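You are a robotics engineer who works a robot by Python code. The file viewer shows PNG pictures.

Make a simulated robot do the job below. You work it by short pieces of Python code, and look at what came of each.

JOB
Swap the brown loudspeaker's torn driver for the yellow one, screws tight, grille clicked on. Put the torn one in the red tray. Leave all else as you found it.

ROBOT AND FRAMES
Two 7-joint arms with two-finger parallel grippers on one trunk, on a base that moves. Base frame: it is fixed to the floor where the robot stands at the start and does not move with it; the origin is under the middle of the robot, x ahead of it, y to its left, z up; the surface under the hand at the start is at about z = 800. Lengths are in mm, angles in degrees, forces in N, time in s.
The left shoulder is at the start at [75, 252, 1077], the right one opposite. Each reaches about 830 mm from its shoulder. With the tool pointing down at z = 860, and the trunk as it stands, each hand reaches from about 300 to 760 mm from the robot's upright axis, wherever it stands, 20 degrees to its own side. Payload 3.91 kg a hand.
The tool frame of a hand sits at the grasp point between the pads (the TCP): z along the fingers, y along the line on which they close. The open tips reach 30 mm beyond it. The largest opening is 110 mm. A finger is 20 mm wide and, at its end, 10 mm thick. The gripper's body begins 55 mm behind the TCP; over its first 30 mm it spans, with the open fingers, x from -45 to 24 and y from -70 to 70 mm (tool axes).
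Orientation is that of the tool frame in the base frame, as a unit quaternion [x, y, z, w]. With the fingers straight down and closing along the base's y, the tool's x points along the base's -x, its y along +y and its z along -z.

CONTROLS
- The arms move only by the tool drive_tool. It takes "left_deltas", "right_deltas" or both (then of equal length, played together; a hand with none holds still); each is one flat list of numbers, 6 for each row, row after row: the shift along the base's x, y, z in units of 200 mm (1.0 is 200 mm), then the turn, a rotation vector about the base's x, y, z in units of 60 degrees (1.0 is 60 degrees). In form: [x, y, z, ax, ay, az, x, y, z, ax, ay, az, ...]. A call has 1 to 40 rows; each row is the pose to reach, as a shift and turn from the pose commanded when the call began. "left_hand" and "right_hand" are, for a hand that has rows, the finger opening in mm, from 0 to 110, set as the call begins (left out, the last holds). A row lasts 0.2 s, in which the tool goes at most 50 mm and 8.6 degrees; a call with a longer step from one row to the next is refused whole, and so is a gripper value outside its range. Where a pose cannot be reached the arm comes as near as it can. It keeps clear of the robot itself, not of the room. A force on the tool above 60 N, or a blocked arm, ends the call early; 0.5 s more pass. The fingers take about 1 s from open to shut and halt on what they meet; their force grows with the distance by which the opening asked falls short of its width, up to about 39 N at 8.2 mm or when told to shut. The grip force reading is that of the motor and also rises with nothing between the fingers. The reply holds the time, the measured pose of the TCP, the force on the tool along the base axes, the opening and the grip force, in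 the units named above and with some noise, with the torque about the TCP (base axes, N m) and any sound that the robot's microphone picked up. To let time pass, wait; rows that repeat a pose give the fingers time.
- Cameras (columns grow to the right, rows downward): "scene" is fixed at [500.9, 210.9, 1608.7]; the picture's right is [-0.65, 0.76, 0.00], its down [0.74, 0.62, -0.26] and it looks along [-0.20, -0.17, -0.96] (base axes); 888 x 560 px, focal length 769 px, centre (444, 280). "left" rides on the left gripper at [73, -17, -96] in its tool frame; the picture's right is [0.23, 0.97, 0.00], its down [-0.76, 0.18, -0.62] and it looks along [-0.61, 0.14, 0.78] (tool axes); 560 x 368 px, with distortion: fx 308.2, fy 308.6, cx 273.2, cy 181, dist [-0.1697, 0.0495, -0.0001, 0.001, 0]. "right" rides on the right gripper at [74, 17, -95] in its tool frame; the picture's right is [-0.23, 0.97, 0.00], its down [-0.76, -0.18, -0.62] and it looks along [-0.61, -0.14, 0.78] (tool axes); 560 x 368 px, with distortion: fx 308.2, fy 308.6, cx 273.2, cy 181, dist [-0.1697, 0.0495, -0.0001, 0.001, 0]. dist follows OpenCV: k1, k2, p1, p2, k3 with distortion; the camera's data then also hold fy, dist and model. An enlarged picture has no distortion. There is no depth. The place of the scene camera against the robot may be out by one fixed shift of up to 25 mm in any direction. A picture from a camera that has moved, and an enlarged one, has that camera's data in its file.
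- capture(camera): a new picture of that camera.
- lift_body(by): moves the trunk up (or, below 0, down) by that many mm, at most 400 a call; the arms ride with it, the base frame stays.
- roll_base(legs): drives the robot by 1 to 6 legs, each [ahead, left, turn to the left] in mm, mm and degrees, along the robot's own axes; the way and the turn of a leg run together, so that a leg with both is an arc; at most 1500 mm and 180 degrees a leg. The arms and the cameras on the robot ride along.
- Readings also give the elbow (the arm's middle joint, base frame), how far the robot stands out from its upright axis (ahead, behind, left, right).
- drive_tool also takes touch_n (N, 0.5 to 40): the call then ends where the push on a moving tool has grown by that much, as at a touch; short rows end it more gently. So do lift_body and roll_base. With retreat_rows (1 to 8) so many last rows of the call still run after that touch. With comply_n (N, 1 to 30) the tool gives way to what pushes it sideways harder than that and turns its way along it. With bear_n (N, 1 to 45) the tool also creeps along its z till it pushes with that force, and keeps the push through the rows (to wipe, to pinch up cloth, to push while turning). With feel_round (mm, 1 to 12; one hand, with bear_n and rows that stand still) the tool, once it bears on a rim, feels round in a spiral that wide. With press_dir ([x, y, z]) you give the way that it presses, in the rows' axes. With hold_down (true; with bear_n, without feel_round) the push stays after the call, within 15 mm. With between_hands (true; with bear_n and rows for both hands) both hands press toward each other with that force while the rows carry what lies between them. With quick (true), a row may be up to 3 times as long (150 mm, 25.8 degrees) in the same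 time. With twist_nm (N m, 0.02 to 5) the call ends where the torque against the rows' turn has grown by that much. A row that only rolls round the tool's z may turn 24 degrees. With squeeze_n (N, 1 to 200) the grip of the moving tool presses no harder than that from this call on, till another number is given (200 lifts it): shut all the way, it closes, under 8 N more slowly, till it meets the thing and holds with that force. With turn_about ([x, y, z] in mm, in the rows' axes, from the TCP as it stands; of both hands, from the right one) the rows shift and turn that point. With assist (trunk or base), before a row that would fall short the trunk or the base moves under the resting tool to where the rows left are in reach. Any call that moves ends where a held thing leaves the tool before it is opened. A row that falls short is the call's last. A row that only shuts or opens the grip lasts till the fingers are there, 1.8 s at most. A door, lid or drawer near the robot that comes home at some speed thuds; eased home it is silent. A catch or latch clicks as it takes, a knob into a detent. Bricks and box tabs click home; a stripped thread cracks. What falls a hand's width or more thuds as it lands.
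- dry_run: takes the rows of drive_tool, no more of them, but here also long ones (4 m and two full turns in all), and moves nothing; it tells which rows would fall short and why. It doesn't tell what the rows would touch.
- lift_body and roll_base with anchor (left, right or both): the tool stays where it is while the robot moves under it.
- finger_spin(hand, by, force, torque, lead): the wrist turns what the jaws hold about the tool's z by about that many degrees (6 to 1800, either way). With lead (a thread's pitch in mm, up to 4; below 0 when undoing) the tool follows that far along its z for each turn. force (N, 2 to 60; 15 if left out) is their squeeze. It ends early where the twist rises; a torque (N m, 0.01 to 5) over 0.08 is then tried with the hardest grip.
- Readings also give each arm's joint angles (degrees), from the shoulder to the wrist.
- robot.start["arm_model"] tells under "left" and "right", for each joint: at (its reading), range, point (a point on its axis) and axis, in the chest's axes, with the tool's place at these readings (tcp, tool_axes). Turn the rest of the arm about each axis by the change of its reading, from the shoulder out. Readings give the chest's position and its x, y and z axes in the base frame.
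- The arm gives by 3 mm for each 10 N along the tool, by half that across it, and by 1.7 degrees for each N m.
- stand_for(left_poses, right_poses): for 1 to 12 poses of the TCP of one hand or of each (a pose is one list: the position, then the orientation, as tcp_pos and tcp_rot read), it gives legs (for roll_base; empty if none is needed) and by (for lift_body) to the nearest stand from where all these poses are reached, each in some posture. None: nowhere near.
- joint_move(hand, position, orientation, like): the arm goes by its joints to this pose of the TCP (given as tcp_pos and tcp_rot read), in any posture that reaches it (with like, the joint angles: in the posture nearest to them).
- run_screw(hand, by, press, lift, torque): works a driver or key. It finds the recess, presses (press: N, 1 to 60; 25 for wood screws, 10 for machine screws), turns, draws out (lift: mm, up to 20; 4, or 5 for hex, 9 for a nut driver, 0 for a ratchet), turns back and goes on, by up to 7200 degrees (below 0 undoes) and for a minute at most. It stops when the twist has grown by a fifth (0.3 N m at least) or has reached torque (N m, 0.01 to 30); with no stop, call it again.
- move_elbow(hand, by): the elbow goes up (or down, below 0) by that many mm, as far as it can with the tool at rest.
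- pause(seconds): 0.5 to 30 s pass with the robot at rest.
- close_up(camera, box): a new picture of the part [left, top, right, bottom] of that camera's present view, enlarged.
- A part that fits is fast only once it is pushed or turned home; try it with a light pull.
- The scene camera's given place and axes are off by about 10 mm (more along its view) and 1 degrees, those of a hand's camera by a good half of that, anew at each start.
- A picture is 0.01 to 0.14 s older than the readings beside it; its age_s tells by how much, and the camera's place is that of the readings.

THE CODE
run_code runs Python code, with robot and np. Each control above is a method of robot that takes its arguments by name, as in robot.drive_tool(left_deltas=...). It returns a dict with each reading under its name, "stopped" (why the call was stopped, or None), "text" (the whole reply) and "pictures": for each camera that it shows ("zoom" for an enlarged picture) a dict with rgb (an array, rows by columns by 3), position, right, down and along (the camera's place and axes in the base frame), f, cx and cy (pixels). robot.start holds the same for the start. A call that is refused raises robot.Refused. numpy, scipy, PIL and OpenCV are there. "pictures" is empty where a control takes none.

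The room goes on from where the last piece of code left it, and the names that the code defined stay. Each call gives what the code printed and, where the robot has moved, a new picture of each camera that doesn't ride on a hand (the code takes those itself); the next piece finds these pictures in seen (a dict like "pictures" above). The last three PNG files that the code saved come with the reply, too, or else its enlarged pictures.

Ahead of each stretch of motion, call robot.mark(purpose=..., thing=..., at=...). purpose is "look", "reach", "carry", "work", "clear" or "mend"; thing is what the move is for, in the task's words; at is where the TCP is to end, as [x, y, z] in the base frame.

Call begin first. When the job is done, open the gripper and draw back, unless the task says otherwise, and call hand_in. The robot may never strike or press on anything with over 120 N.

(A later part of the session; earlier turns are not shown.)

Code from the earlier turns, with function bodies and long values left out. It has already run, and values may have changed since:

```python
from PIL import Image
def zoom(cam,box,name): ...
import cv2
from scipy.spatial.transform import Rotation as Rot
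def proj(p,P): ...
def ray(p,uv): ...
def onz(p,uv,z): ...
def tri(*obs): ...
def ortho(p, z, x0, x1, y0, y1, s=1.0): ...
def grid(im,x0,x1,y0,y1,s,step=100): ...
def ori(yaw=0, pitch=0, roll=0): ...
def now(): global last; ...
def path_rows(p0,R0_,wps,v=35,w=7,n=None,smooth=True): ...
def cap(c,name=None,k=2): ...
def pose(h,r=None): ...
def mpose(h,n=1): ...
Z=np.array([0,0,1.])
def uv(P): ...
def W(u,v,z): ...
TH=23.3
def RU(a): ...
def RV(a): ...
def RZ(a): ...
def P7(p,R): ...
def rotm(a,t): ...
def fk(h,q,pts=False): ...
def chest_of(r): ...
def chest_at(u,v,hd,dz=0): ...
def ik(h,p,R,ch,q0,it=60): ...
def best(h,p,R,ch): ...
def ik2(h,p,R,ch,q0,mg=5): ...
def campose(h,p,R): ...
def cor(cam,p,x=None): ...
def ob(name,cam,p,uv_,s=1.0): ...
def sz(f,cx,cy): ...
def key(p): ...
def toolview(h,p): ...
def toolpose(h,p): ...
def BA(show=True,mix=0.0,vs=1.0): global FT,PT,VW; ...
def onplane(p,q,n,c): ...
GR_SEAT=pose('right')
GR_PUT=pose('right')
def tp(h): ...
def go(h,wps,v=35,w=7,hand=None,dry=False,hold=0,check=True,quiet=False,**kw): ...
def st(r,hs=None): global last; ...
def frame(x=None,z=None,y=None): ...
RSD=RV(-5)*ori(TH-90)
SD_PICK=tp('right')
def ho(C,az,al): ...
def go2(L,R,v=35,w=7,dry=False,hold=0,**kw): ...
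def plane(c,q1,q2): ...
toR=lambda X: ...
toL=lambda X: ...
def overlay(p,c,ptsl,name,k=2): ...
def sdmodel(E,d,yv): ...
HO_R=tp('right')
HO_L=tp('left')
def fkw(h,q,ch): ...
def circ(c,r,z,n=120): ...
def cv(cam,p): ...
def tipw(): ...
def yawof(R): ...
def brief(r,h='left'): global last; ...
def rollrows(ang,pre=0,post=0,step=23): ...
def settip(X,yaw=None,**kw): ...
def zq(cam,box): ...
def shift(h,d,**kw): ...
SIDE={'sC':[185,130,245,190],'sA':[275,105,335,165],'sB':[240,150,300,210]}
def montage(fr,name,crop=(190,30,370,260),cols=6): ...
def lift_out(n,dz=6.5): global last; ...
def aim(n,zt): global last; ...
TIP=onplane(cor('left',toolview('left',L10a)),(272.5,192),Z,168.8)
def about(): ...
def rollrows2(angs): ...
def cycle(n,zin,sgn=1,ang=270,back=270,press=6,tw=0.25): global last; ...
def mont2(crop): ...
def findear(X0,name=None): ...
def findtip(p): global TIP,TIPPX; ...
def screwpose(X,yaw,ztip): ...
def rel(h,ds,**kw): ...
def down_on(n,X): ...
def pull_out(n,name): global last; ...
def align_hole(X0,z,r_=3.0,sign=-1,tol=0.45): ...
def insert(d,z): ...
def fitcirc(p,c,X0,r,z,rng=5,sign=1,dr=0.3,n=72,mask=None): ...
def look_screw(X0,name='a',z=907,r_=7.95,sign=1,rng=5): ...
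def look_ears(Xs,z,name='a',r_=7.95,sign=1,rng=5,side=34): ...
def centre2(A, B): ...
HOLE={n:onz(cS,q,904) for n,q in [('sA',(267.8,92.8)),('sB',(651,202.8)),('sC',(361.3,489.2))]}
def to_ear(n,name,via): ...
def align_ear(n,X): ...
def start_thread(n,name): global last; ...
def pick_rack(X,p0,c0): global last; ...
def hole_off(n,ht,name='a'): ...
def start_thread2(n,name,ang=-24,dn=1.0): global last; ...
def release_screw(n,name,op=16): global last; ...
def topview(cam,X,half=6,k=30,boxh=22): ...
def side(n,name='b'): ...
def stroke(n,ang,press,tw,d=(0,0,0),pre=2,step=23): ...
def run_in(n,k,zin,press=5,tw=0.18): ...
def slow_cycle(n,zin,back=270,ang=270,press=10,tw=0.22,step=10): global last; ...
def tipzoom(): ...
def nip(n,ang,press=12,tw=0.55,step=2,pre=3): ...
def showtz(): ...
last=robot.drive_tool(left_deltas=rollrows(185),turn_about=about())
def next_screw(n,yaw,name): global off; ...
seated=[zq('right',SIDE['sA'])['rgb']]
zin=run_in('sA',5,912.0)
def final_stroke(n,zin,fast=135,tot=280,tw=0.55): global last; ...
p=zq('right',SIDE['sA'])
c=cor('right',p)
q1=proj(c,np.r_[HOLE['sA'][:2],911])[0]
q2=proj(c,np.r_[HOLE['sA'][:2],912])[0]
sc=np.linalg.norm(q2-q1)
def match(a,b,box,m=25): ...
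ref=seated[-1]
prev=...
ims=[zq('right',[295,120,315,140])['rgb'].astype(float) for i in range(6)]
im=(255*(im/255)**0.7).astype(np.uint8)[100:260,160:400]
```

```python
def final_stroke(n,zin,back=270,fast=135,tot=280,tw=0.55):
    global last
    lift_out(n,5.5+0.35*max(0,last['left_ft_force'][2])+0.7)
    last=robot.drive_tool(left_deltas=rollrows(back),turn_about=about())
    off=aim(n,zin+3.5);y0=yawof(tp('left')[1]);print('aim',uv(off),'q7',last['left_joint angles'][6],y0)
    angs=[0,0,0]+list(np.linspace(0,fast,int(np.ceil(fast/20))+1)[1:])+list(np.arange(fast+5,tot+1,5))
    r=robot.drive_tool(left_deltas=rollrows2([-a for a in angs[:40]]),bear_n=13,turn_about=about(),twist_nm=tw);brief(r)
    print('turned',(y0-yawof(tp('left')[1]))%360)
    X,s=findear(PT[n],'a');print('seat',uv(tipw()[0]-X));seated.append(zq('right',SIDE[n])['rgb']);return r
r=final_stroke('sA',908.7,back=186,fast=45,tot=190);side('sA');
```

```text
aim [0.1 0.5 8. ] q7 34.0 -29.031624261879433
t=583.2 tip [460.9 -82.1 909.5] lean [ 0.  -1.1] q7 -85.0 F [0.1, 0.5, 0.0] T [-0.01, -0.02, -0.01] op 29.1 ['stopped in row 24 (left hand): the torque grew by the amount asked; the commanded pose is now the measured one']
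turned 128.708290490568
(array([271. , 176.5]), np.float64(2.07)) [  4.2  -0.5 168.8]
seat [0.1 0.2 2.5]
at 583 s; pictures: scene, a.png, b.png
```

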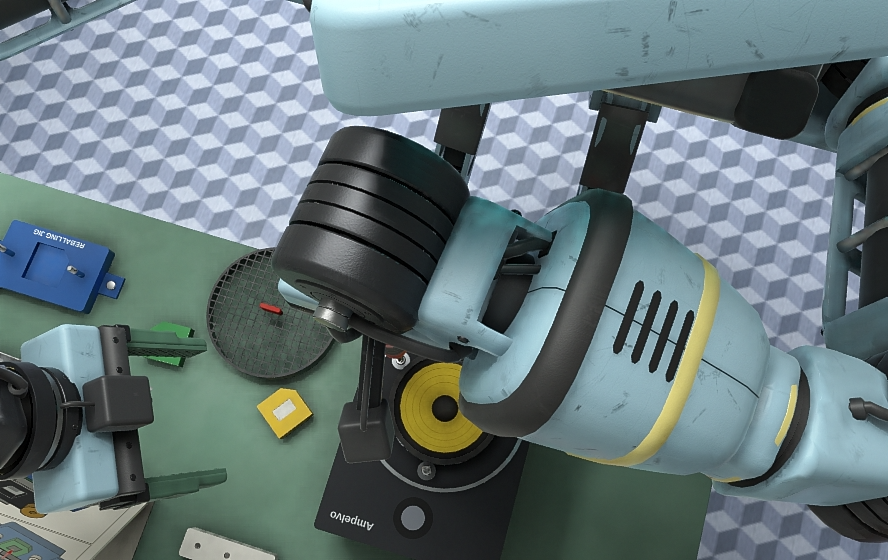

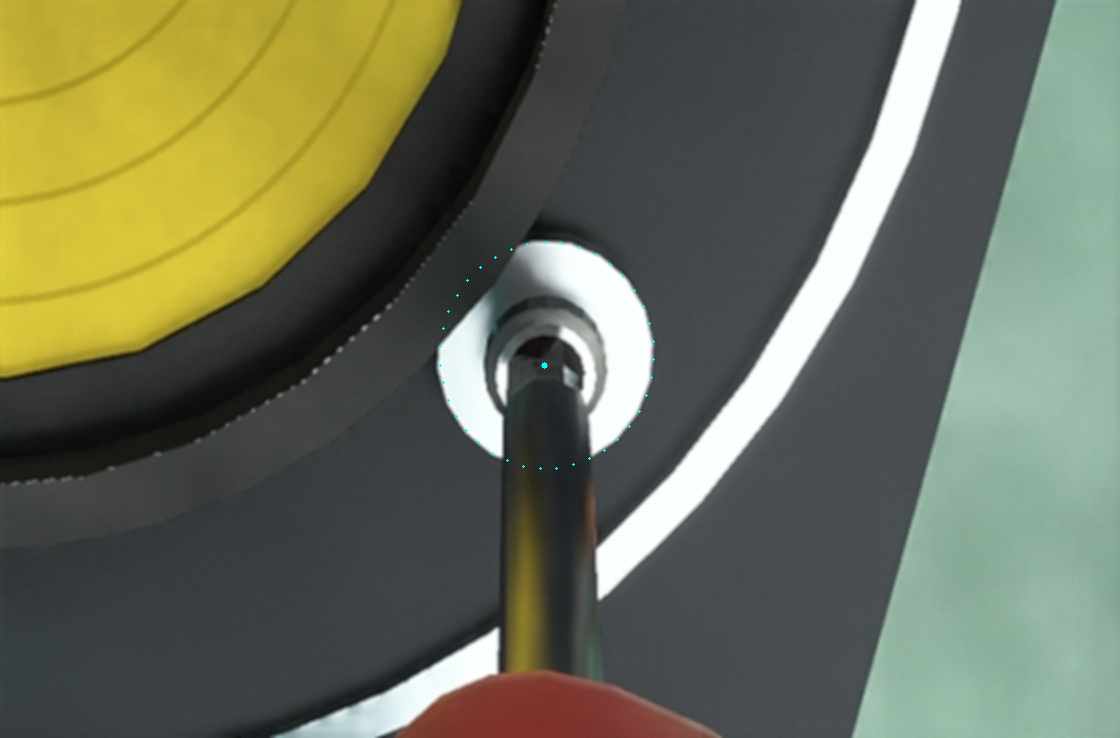

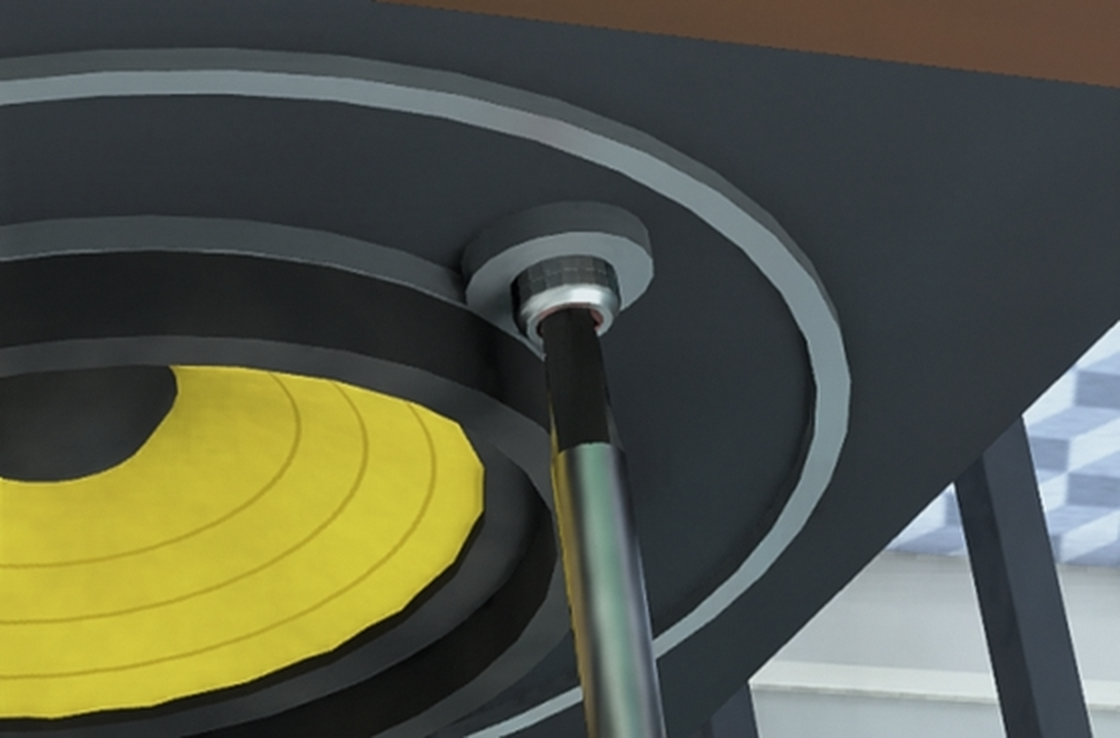

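```python
n='sC';yaw=101
T,p,R=tipw();y0=yawof(R);Rl=ori(yaw);Pl=np.r_[HOLE[n][:2],922]-Rl.apply(TIP);dy=(yaw-y0)%360
robot.mark(purpose='carry',thing='screwdriver',at=Pl.tolist())
wps=[(p+[0,0,8],R),(p+[0,0,22],R)]
for f in (.25,.5,.75,.97):
    Rk=ori(y0+dy*f);Tk=np.r_[(T+(HOLE[n]-T)*f)[:2],932 if f<.9 else 928];wps.append((Tk-Rk.apply(TIP),Rk))
wps.append((Pl,Rl))
go('left',wps,v=10,w=16,quick=True)
robot.mark(purpose='work',thing='far screw',at=(Pl-[0,0,13]).tolist())
off=aim(n,916.5);print(uv(off));brief(last)
X,s=findear(PT[n],'a');side(n);
```

```text
t=587.6 stopped=None
left: cam-uv [ 548.2  -29.7 1088.8] z [   0.1   -0.1 -100. ] read [515.2, 187.7, 1091.1] F [-0.4, 0.5, -1.1] T [0.01, 0.01, 0.0] open 29.1 grip 38.6 J [155.4, 9.2, -101.0, 82.2, 124.1, -90.4, 147.2]
  > left joints allow a turn about the tool's z of: [320.0, -30.0]
[ 0.4 -0.1 11.3]
t=588.2 tip [547.5 -33.3 918.3] lean [-0.1 -0. ] q7 147.1 F [0.6, 0.2, -0.5] T [-0.01, 0.0, -0.02] op 29.1 []
(array([270.5, 176. ]), np.float64(1.35)) [  4.2  -0.6 168.8]
at 588 s; pictures: scene, a.png, b.png
```

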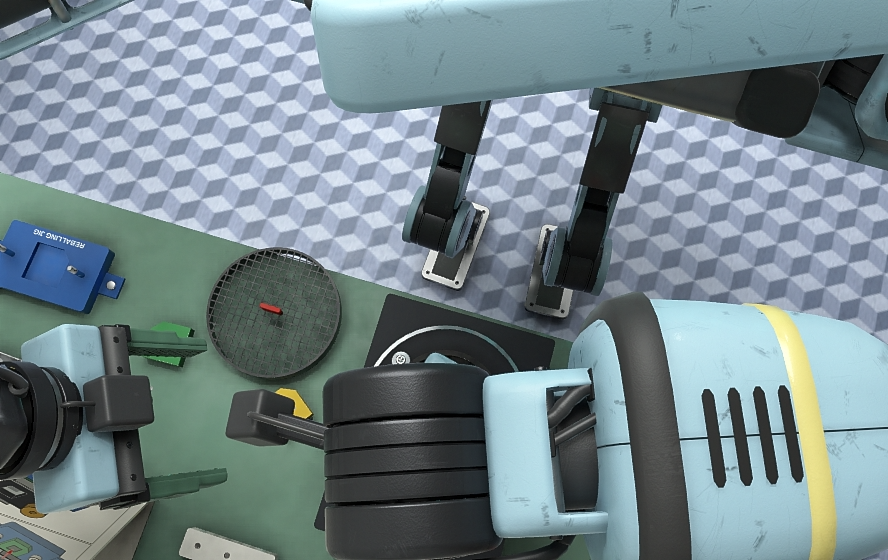

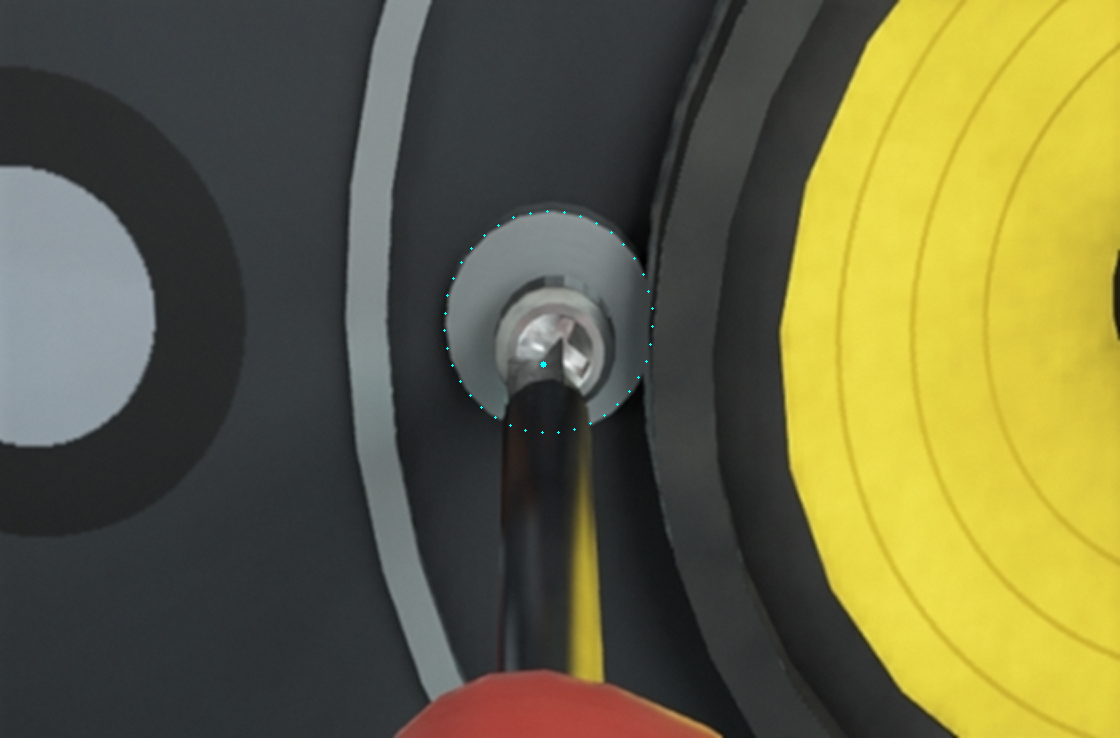

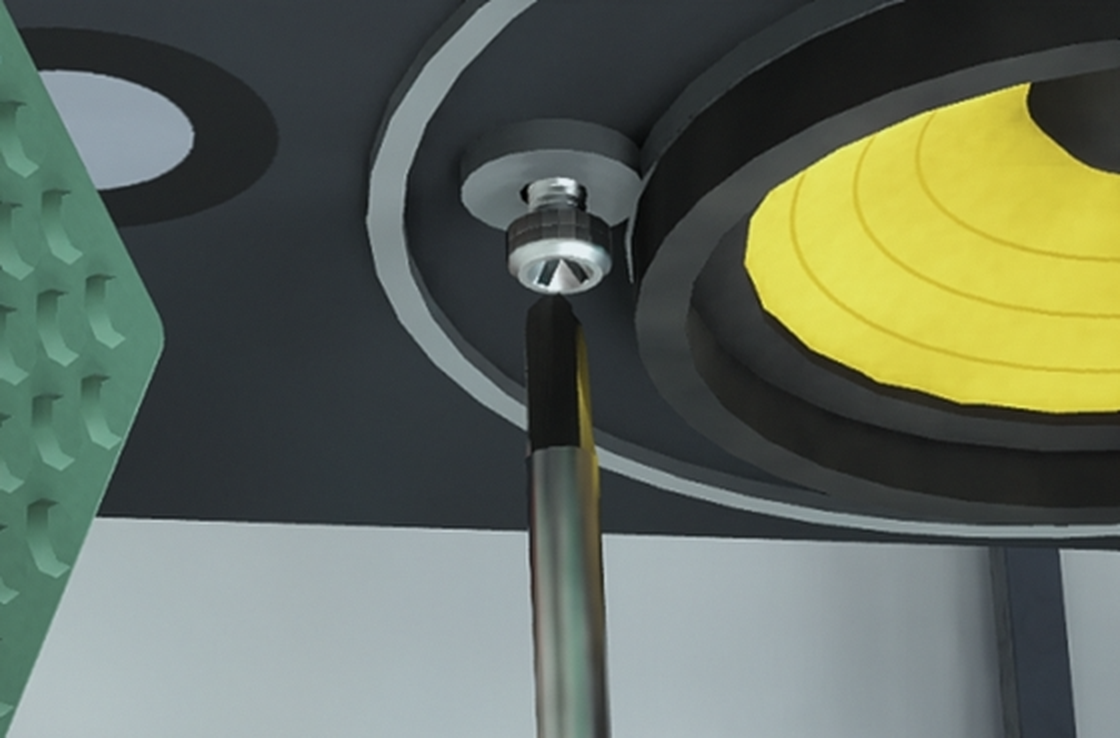

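```python
seated=[zq('right',SIDE['sC'])['rgb']]
r=stroke('sC',292,4,0.2,d=np.r_[-1.2*off[:2],-1],pre=3)
seated.append(zq('right',SIDE['sC'])['rgb']);frames=list(seated);mont2((220,50,340,250));print(yawof(tp('left')[1]))
```

```text
t=592.7 tip [545.9 -31.2 911.3] lean [0.1 0.4] q7 -134.2 F [1.7, 0.4, 3.1] T [0.18, -0.15, 0.04] op 29.1 []
(array([274. , 176.5]), np.float64(1.28)) [  4.3  -0.  168.8]
   seat [-0.7 -0.4  4.3]
168.64506126423058
at 593 s; pictures: scene, a.png, m.png
```

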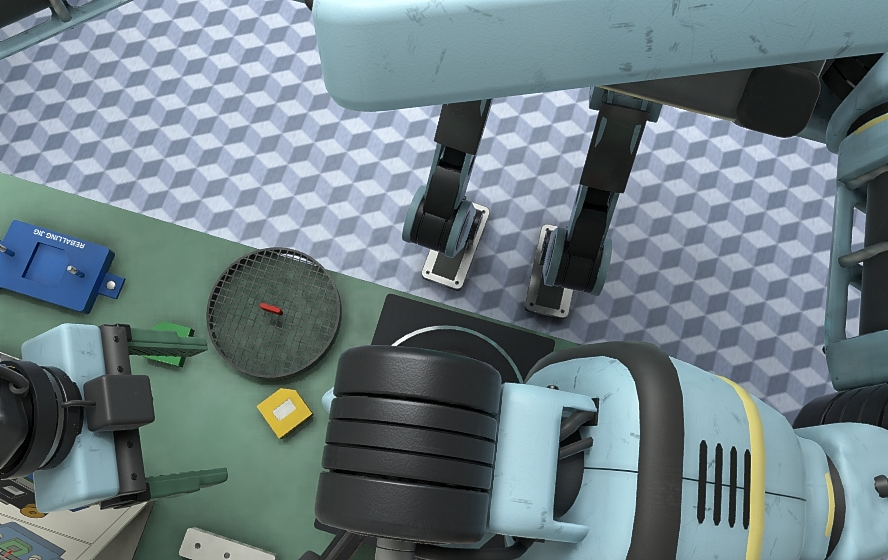

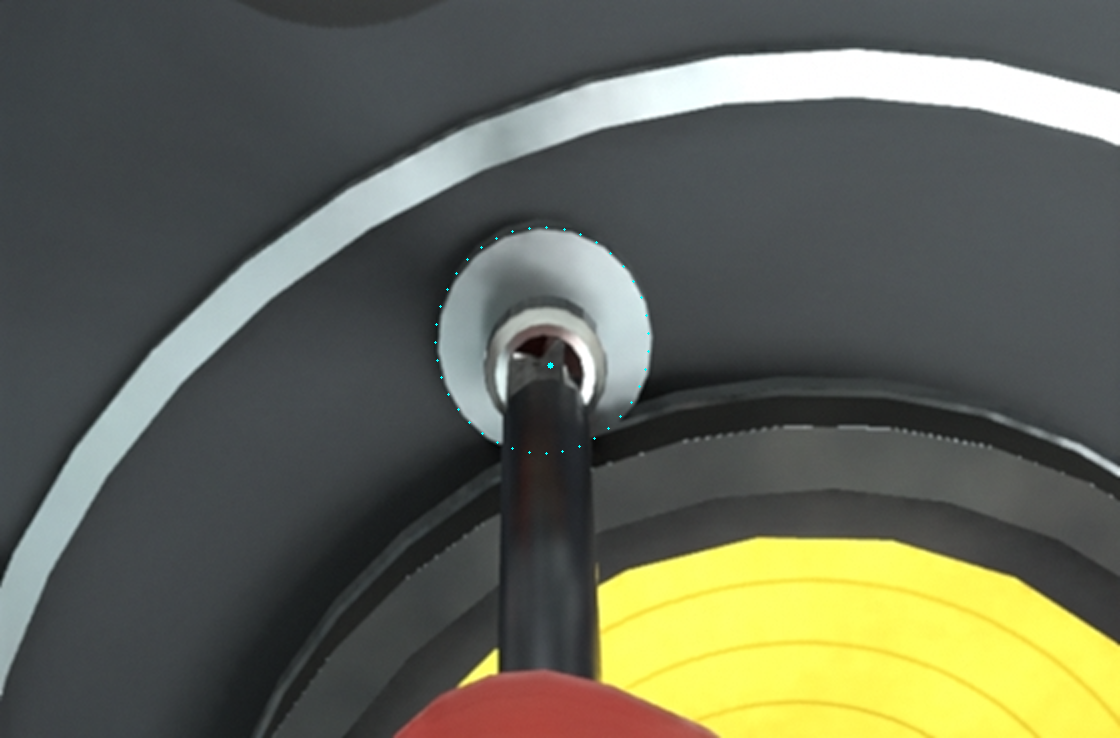

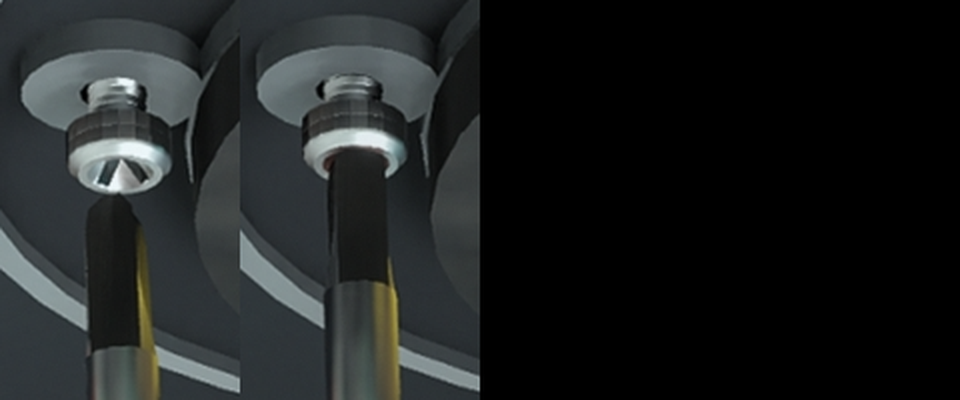

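```python
def run_in2(n,k,zin,press=5,tw=0.18):
    global last
    for i in range(k):
        lift_out(n,7.0)
        last=robot.drive_tool(left_deltas=rollrows(275),turn_about=about())
        off=aim(n,zin+3.0)
        r=stroke(n,275,press,tw,d=(0,0,-1),pre=2)
        X,s=findear(PT[n]);T=tipw()[0];e=np.linalg.norm((T-X)[:2])
        seated.append(zq('right',SIDE[n])['rgb'])
        if r['stopped'] or e>1.8: print('STOP',e);break
        zin=0.5*(zin-0.6)+0.5*T[2]
    return zin
frames=[]
zin=run_in2('sC',5,911.9)
frames=list(seated);mont2((220,50,340,250))
p=zq('right',SIDE['sC']);c=cor('right',p)
sc=np.linalg.norm(proj(c,np.r_[HOLE['sC'][:2],911])[0]-proj(c,np.r_[HOLE['sC'][:2],912])[0])
def depthsC():
    ref=seated[1];prev=None
    for f in seated:
        a,m1=match(ref,f,(190,40,300,82));b,m2=match(ref,f,(256,110,300,123));h=(b-a)[1]/sc
        print(round(m1,2),round(m2,2),round(h,2),None if prev is None else round(prev-h,2));prev=h
depthsC()
```

```text
t=601.1 tip [545.7 -33.5 912. ] lean [-0.1 -0. ] q7 -134.3 F [2.3, 0.3, 3.3] T [0.23, -0.23, 0.02] op 29.1 []
(array([273.5, 175.5]), np.float64(1.37)) [  4.4  -0.2 168.8]
   seat [-0.3 -0.5  5. ]
t=609.5 tip [546.4 -32.8 909.8] lean [-0.6 -0.4] q7 -134.7 F [0.2, 0.7, 2.8] T [0.01, -0.03, 0.04] op 29.1 []
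(array([274., 176.]), np.float64(1.17)) [ 4.300e+00 -1.000e-01  1.688e+02]
   seat [-0.7 -0.4  2.8]
t=618.0 tip [546.7 -32.7 910.3] lean [-0.7 -0.6] q7 -134.7 F [0.4, 0.7, 5.8] T [0.01, -0.05, -0.01] op 29.1 []
(array([273.5, 175. ]), np.float64(1.19)) [  4.5  -0.2 168.8]
   seat [-0.3 -0.4  3.3]
t=626.1 tip [546.  -32.4 909.5] lean [-0.7 -0.5] q7 -134.6 F [0.4, 1.4, 3.3] T [0.26, -0.07, 0.05] op 29.1 []
(array([273.5, 175. ]), np.float64(1.22)) [  4.5  -0.2 168.8]
   seat [-0.4 -0.5  2.5]
t=630.0 tip [546.6 -33.5 914.5] lean [-0.1  0. ] q7 131.3 F [-0.2, -1.1, -0.7] T [0.0, 0.02, 0.0] op 29.1 []
t=634.1 tip [546.  -33.7 909.7] lean [0.1 0. ] q7 -133.9 F [0.1, 2.3, 2.2] T [0.33, -0.01, 0.05] op 29.1 []
(array([273. , 175.5]), np.float64(1.26)) [  4.4  -0.2 168.8]
   seat [-0.3 -0.4  2.7]
1.0 0.99 0.64 None
1.0 1.0 0.0 0.64
1.0 0.99 -0.64 0.64
1.0 0.99 -1.24 0.59
1.0 1.0 -1.78 0.54
0.99 0.99 -2.38 0.59
0.99 0.99 -3.02 0.64
at 634 s; pictures: scene, a.png, m.png
```

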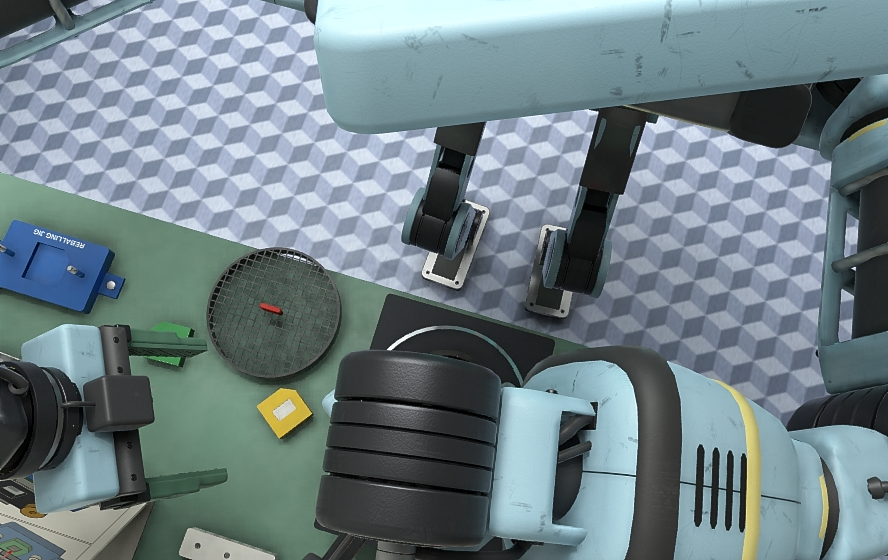

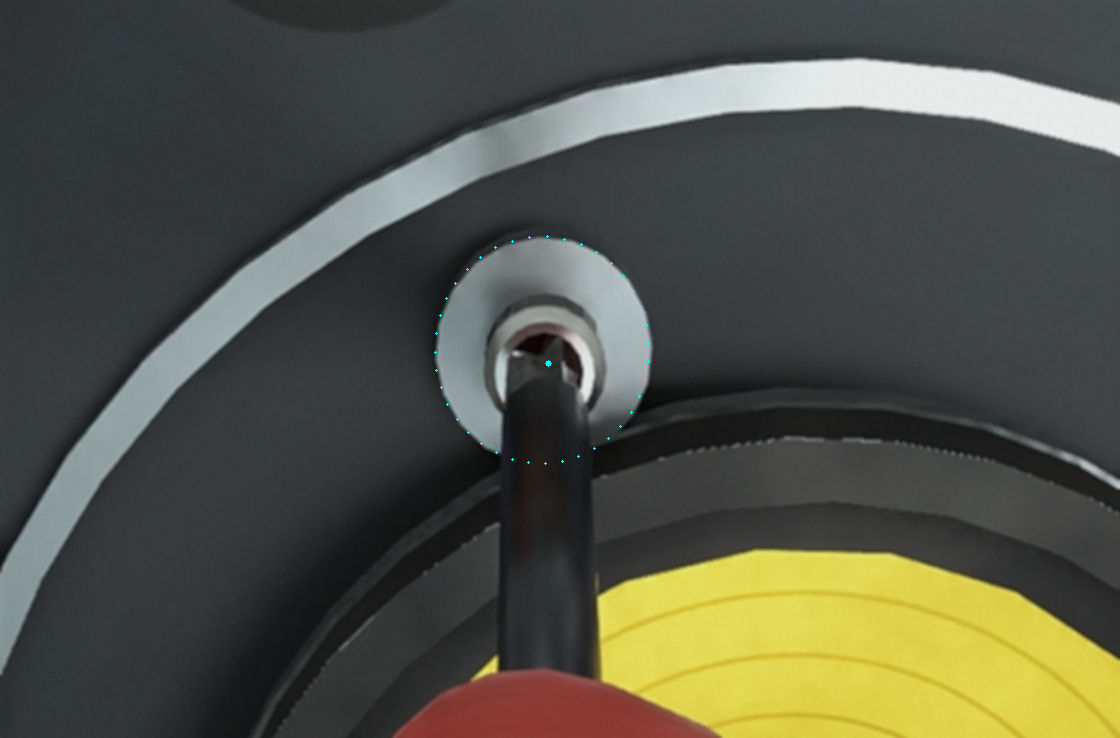

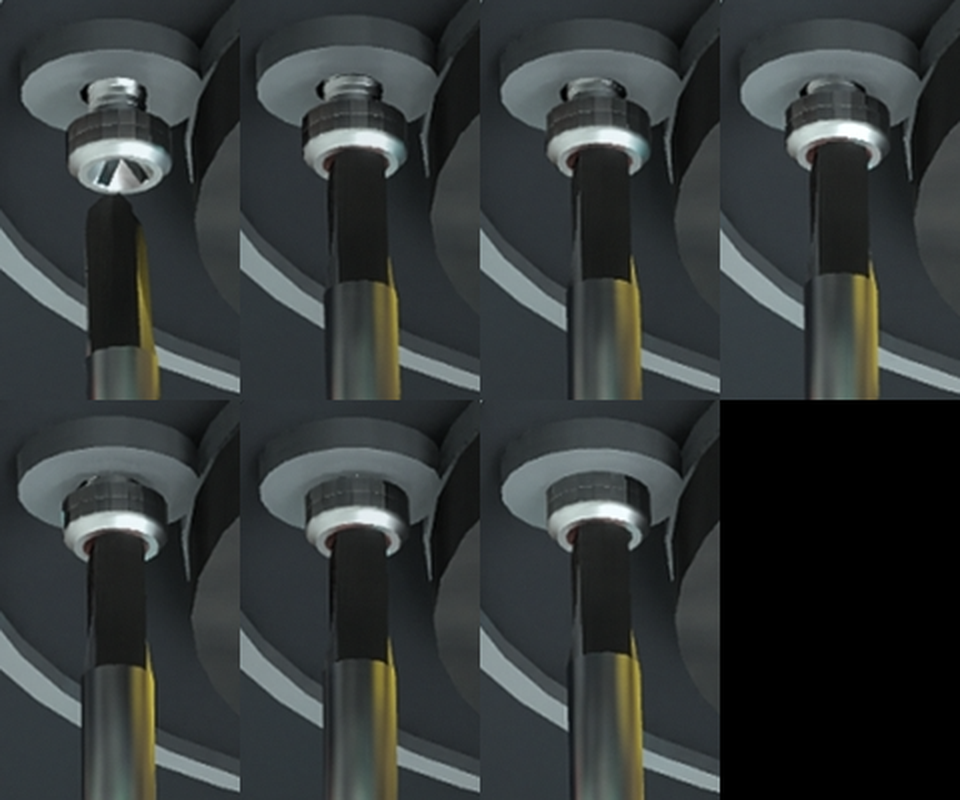

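```python
r=final_stroke('sC',zin,back=275,fast=150,tot=285);side('sC');depthsC()
```

```text
aim [ 0.2 -0.3  5.2] q7 130.4 83.55328065090596
t=647.0 tip [546.1 -33.1 907.3] lean [ 0.5 -0.5] q7 -82.6 F [-0.5, 0.4, 0.4] T [0.02, 0.0, 0.01] op 29.1 ['stopped in row 27 (left hand): the torque grew by the amount asked; the commanded pose is now the measured one']
turned 223.4573971569135
(array([270.5, 174.5]), np.float64(1.51)) [  4.4  -0.6 168.8]
seat [-0.7  0.1  0.3]
1.0 0.99 0.64 None
1.0 1.0 0.0 0.64
1.0 0.99 -0.64 0.64
1.0 0.99 -1.24 0.59
1.0 1.0 -1.78 0.54
0.99 0.99 -2.38 0.59
0.99 0.99 -3.02 0.64
0.99 0.99 -3.27 0.25
at 647 s; pictures: scene, a.png, b.png
```

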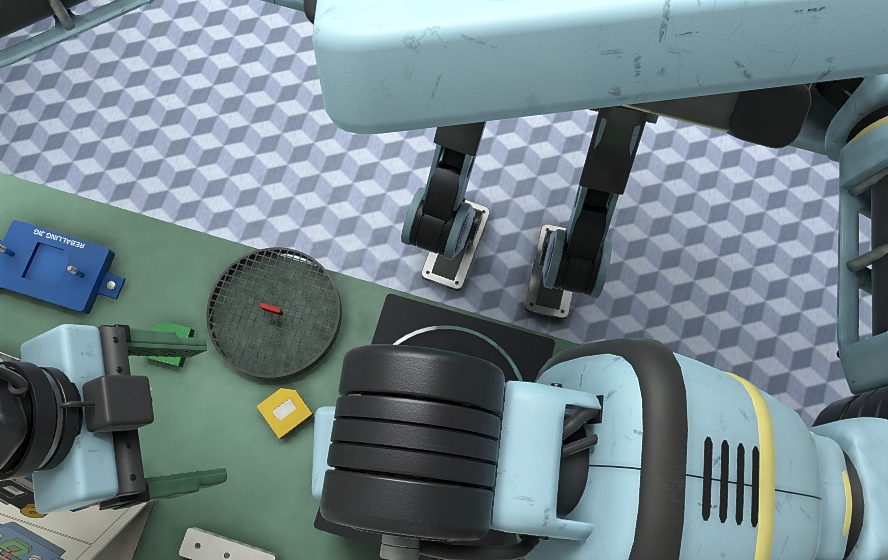

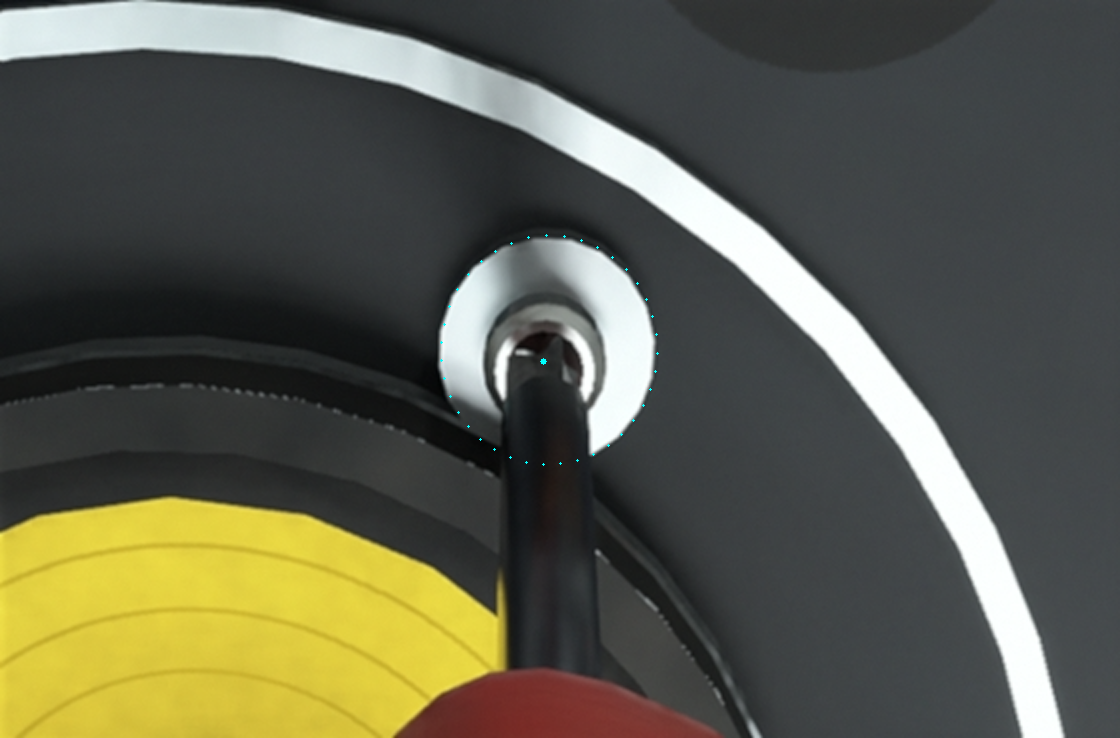

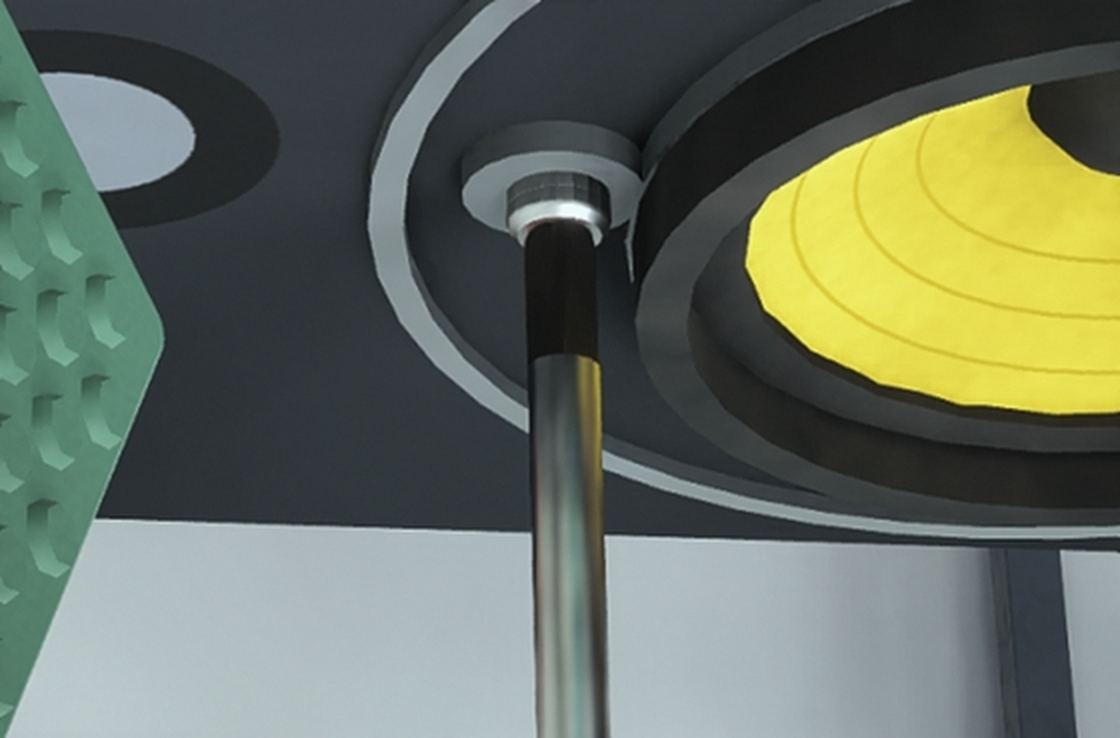

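```python
def desc(P): return (uv(P[0]),[uv(P[1].apply(e*100)) for e in np.eye(3)])
print('HO_R',desc(HO_R));print('HO_L',desc(HO_L));print('SD',SD_PICK, desc((np.zeros(3),RSD)))
print(desc(tp('left')),desc(tp('right')))
print(last['text'])
```

```text
HO_R (array([ 593.4,  -62.3, 1072.2]), [array([ 22.7, -62.7, -74.5]), array([-93.9, -34.3,   0.3]), array([-25.7,  69.9, -66.7])])
HO_L (array([ 580.8,  -16.2, 1098.5]), [array([-94. , -34. ,   0.4]), array([-26.7,  73.1, -62.8]), array([ 21.1, -59.2, -77.8])])
SD (array([797.59320222, 181.58484544, 831.74534057]), Rotation.from_matrix(array([[-3.99775429e-01,  9.13445771e-01,  7.61342828e-02],
                            [ 9.16613105e-01,  3.98407414e-01,  3.30446299e-02],
                            [-1.47985281e-04,  8.29961125e-02, -9.96549860e-01]]))) (array([0., 0., 0.]), [array([ -0., 100.,  -0.]), array([99.6,  0. ,  8.7]), array([  8.7,  -0. , -99.6])])
(array([ 540.3,  -33.4, 1076. ]), [array([95.7, 28.9,  0.6]), array([ 28.9, -95.7,   1. ]), array([   0.9,   -0.8, -100. ])]) (array([ 560. , -222.6, 1016.1]), [array([ 43.8, -74.8, -49.9]), array([-86.4, -50.3,  -0.4]), array([-24.8,  43.3, -86.7])])
time_s: 647.0
left_tcp_pos: [511.0, 182.8, 1078.4]
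left_tcp_rot: [0.939, 0.344, 0.006, 0.005]
left_ft_force: [-0.5, 0.4, 0.4]
left_ft_torque: [0.02, 0.0, 0.01]
left_opening: 29.1
left_grip_force: 39.3
left_joint angles: [133.7, 8.1, -70.3, 84.7, 100.1, -111.4, -82.6]
left_elbow: [330.7, 406.4, 1146.5]
right_tcp_pos: [602.3, 19.6, 1016.6]
right_tcp_rot: [0.918, -0.302, -0.245, -0.084]
right_ft_force: [0.6, -0.3, 0.0]
right_ft_torque: [0.02, 0.02, 0.03]
right_opening: 90.4
right_grip_force: 0.0
right_joint angles: [128.0, 47.0, -79.8, 94.1, -56.2, 93.5, 112.5]
right_elbow: [552.1, -313.4, 1102.6]
left joints allow a turn about the tool's z of: [90.0, -260.0]
trunk travel left (down, up): [-333.0, 181.0]
robot x, y, heading: [66.3, -1.1, 23.5]
stands out: [602.0, 310.0, 341.0, 548.0]
chest position: [124.2, 21.9, 1080.0]
chest axes: [[0.7805, 0.3363, -0.5269], [-0.3958, 0.9183, -0.0001], [0.4839, 0.2087, 0.8499]]
stopped in row 27 (left hand): the torque grew by the amount asked; the commanded pose is now the measured one
at 647 s; pictures: none, as the robot has not moved
```

```python
def P7(p,R): return [float(x) for x in np.r_[p,R.as_quat()]]
print(GR_PUT,GR_SEAT)
gp=GR_PUT[0] if isinstance(GR_PUT,tuple) else GR_PUT; gs=GR_SEAT[0] if isinstance(GR_SEAT,tuple) else GR_SEAT
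print(uv(gp),uv(gs))
for u in (795,803,810):
    r=robot.stand_for(right_poses=[P7(W(u,-148.7,832),RSD),P7(W(u-5,-148.7,870),RSD),P7(gp,ori(TH-90)),P7(gp+[0,0,125],ori(TH-90)),P7(gs,ori(TH-90))]);print(u,r['text'])
(hr,hl,a_)=ho(W(590,-50,1060),-70,48)
hl2=(hl[0],hl[1]*Rot.from_euler('z',180,degrees=True))
pl,Rl=tp('left')
go2([(pl+[0,0,12],Rl),(pl+[0,0,30],Rl),hl2],[(W(590,-180,1075),None),(hr[0]-70*hr[1].apply([0,0,1]),hr[1])],dry=True)
ch=chest_of(last)
print(ik2('left',*hl2,ch,np.array(last['left_joint angles'])),ik2('right',*hr,ch,np.array(last['right_joint angles'])))
```

```text
(array([496.9, -43.3, 852.8]), Rotation.from_matrix(array([[-3.93298349e-01,  9.19406731e-01, -2.76970668e-03],
                            [ 9.19410728e-01,  3.93298349e-01, -5.67530085e-04],
                            [ 5.67530085e-04, -2.76970668e-03, -9.99996003e-01]]))) (array([461.8, 160.3, 957.3]), Rotation.from_matrix(array([[-0.3907306 ,  0.92049426, -0.00446275],
                            [ 0.92046227,  0.39075459,  0.00774983],
                            [ 0.00887751, -0.0010797 , -0.99996001]])))
[ 439.2 -236.3  852.8] [487.5 -35.4 957.3]
795 legs: [[0.0, 150.0, 0.0], [0.0, 0.0, 30.0]]
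by: -100.0
803 legs: [[0.0, 150.0, 0.0], [0.0, 0.0, 30.0]]
by: -100.0
810 legs: [[0.0, 150.0, 0.0], [0.0, 0.0, 30.0]]
by: -100.0
every row is in reach
(array([125.66322693,  29.34269341, -64.7563821 , 102.77234307,
        95.59433773, -73.77339   , -83.93332871]), np.float64(0.0003534737697162719)) (array([132.13304111,  29.04531276, -83.44983925,  80.82692629,
       -42.77084883,  75.63627971, 122.53103617]), np.float64(0.0006617052647876603))
at 647 s; pictures: scene
```

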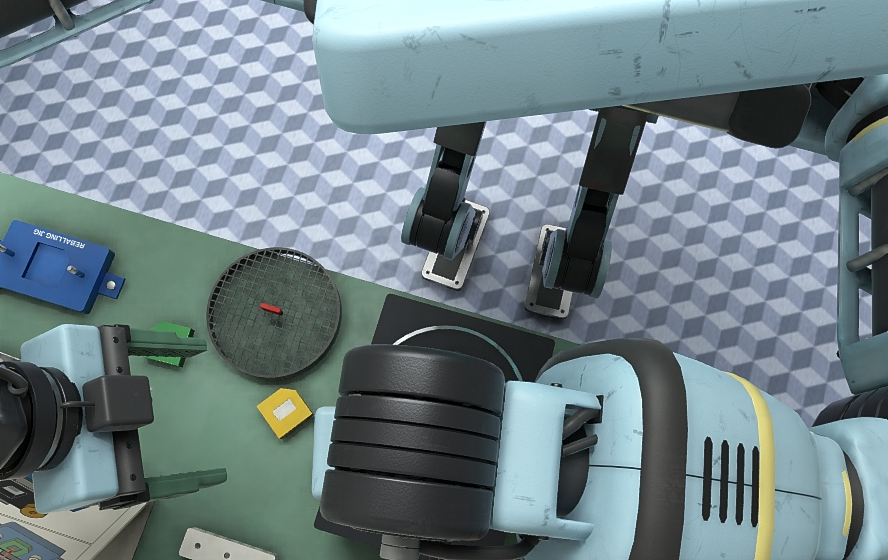

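```python
robot.mark(purpose='carry',thing='screwdriver',at=hl2[0].tolist())
hl3=(hl2[0]-hl2[1].apply([4.2,0,-3.5]),hl2[1])
r=go2([(pl+[0,0,14],Rl),(pl+[0,0,30],Rl),hl3],[(W(590,-180,1075),None),(hr[0]-65*hr[1].apply([0,0,1]),hr[1])],v=22,w=6,right_hand=46)
pl,Rl=tp('left');pr,Rr=tp('right')
axis=np.array([pl+Rl.apply([4.2,-0.2,z]) for z in np.arange(-30,170,10)])
p=zq('right',[160,0,400,200]);c=cor('right',p);overlay(p,c,[axis],'a')
p=cap('left','b')
print(Rr.inv().apply(pl+Rl.apply([4.2,0,48.5])-pr),Rr.inv().apply(Rl.apply([0,0,1])))
```

```text
t=649.5 stopped=None
left: cam-uv [ 574.9  -20.8 1096.9] z [ 23.4 -62.9 -74.1] read [538.1, 209.0, 1099.2] F [-0.3, -0.6, -1.2] T [0.02, 0.02, 0.01] open 29.1 grip 39.0 J [127.1, 29.5, -66.7, 103.3, 95.9, -72.0, -82.8]
right: cam-uv [ 609.5 -107.  1116. ] z [-25.1  70.  -66.9] read [601.2, 143.9, 1116.5] F [0.3, 0.3, -1.5] T [0.01, 0.0, 0.03] open 46.2 grip 0.2 J [130.8, 29.8, -73.6, 74.1, -45.9, 87.2, 123.4]
  > left joints allow a turn about the tool's z of: [90.0, -260.0]
  > right joints allow a turn about the tool's z of: [80.0, -300.0]
[ 0.6436679  -1.16602028 81.591324  ] [ 0.99999436 -0.00166459 -0.00291559]
at 649 s; pictures: scene, a.png, b.png
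```

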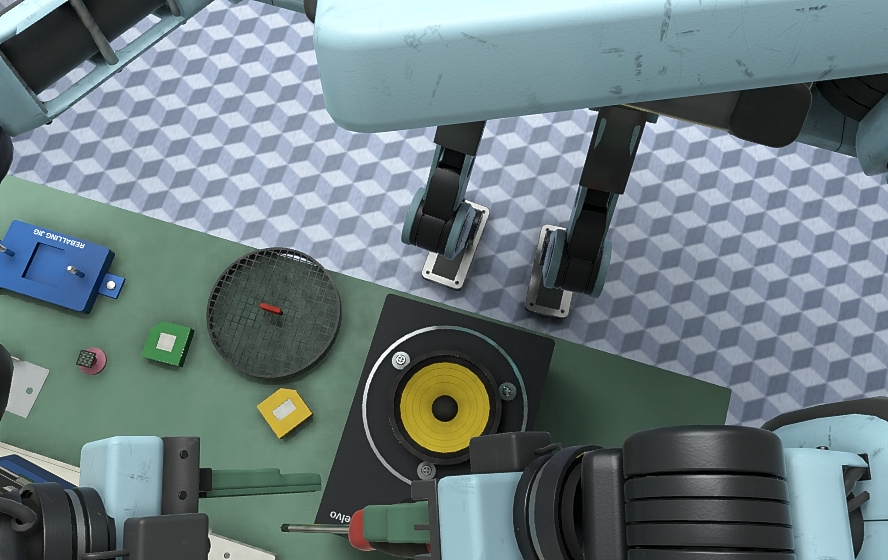

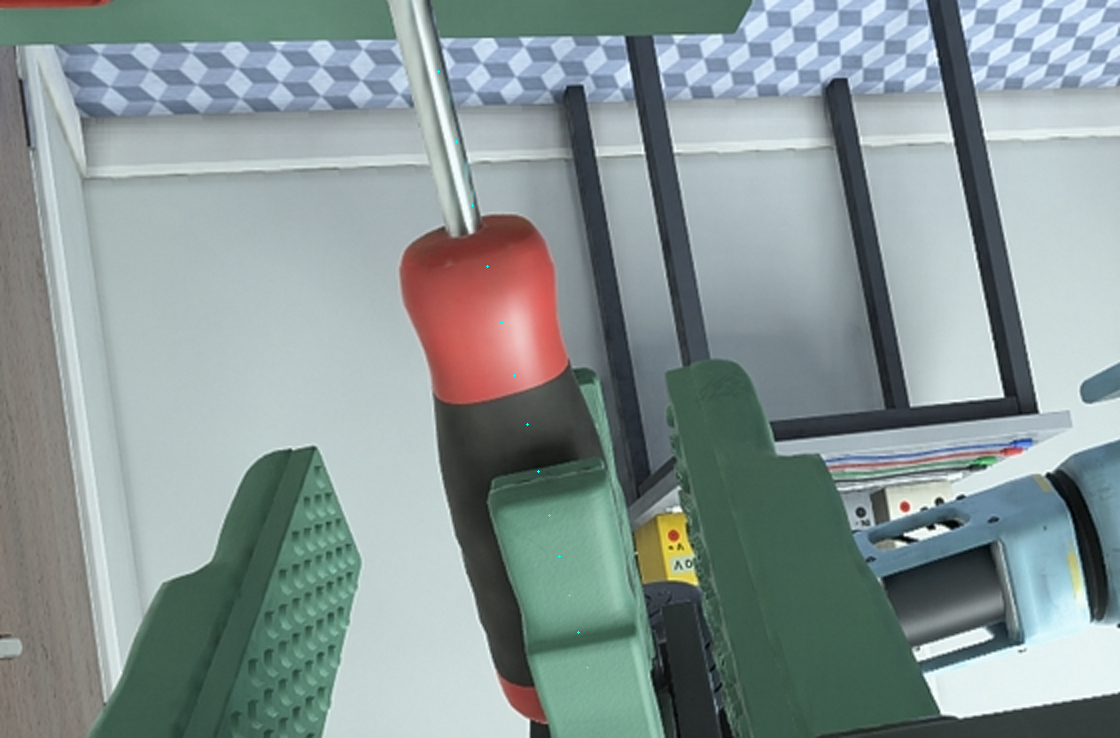

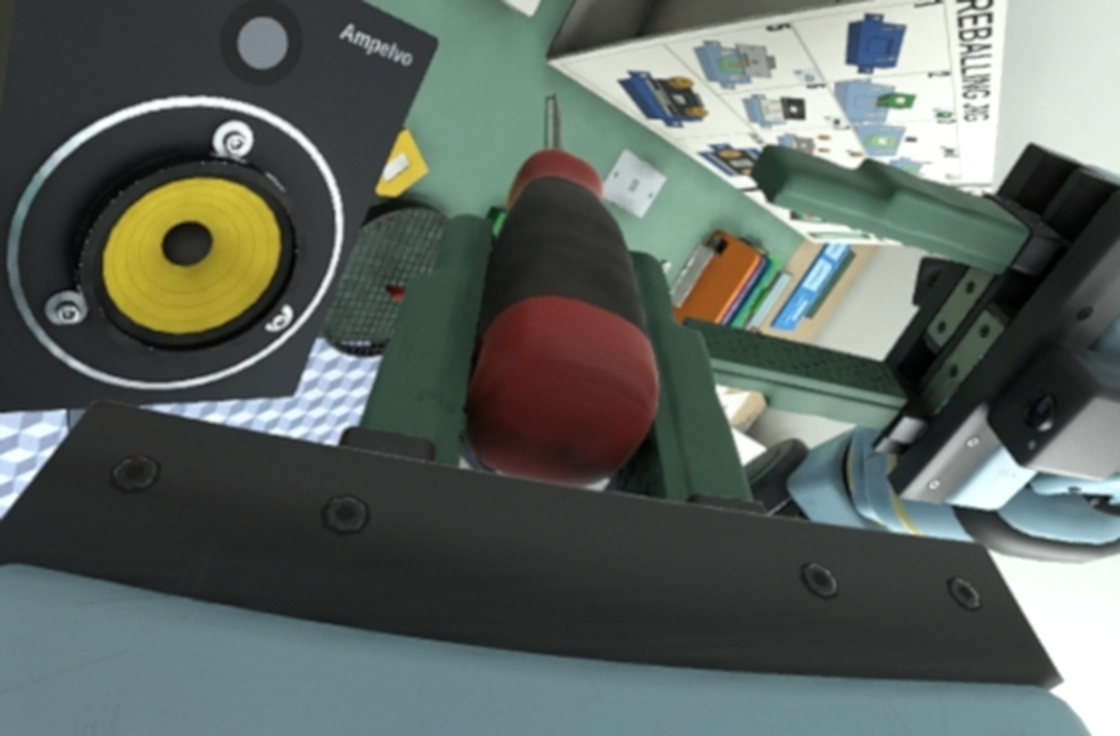

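```python
p=zq('right',[160,0,400,200]);ct=cor('right',toolview('right',p))
e=onplane(ct,(464/2,233/2),Z,81.6);e2=onplane(ct,(410/2,2/2),Z,81.6);print(e,e2)
pr,Rr=tp('right');d=Rr.apply(e-[19,0,18.7]);dl=Rr.apply([e[0]-19,e[1],0])
robot.mark(purpose='reach',thing='screwdriver',at=(pr+d).tolist())
r=rel('right',[dl*min(1,f*2.5)+(d-dl)*f for f in (.12,.35,.6,.8,.93,1)])
p=zq('right',[160,0,400,200]);ct=cor('right',toolview('right',p))
overlay(p,ct,[np.array([[x,0,18.7] for x in np.arange(-21,70,10)])],'a')
cap('left','b');
```

```text
[18.27493553 -3.60660633 81.6       ] [51.70313154 -2.85963723 81.6       ]
t=651.0 stopped=None
right: cam-uv [ 597.1  -61.1 1073.8] z [-25.1  69.8 -67. ] read [572.7, 181.3, 1074.4] F [-0.1, -1.2, -0.6] T [-0.01, 0.0, 0.03] open 46.2 grip 0.0 J [127.4, 27.5, -75.4, 79.7, -48.9, 79.3, 125.7]
  > right joints allow a turn about the tool's z of: [90.0, -310.0]
at 651 s; pictures: scene, a.png, b.png
```

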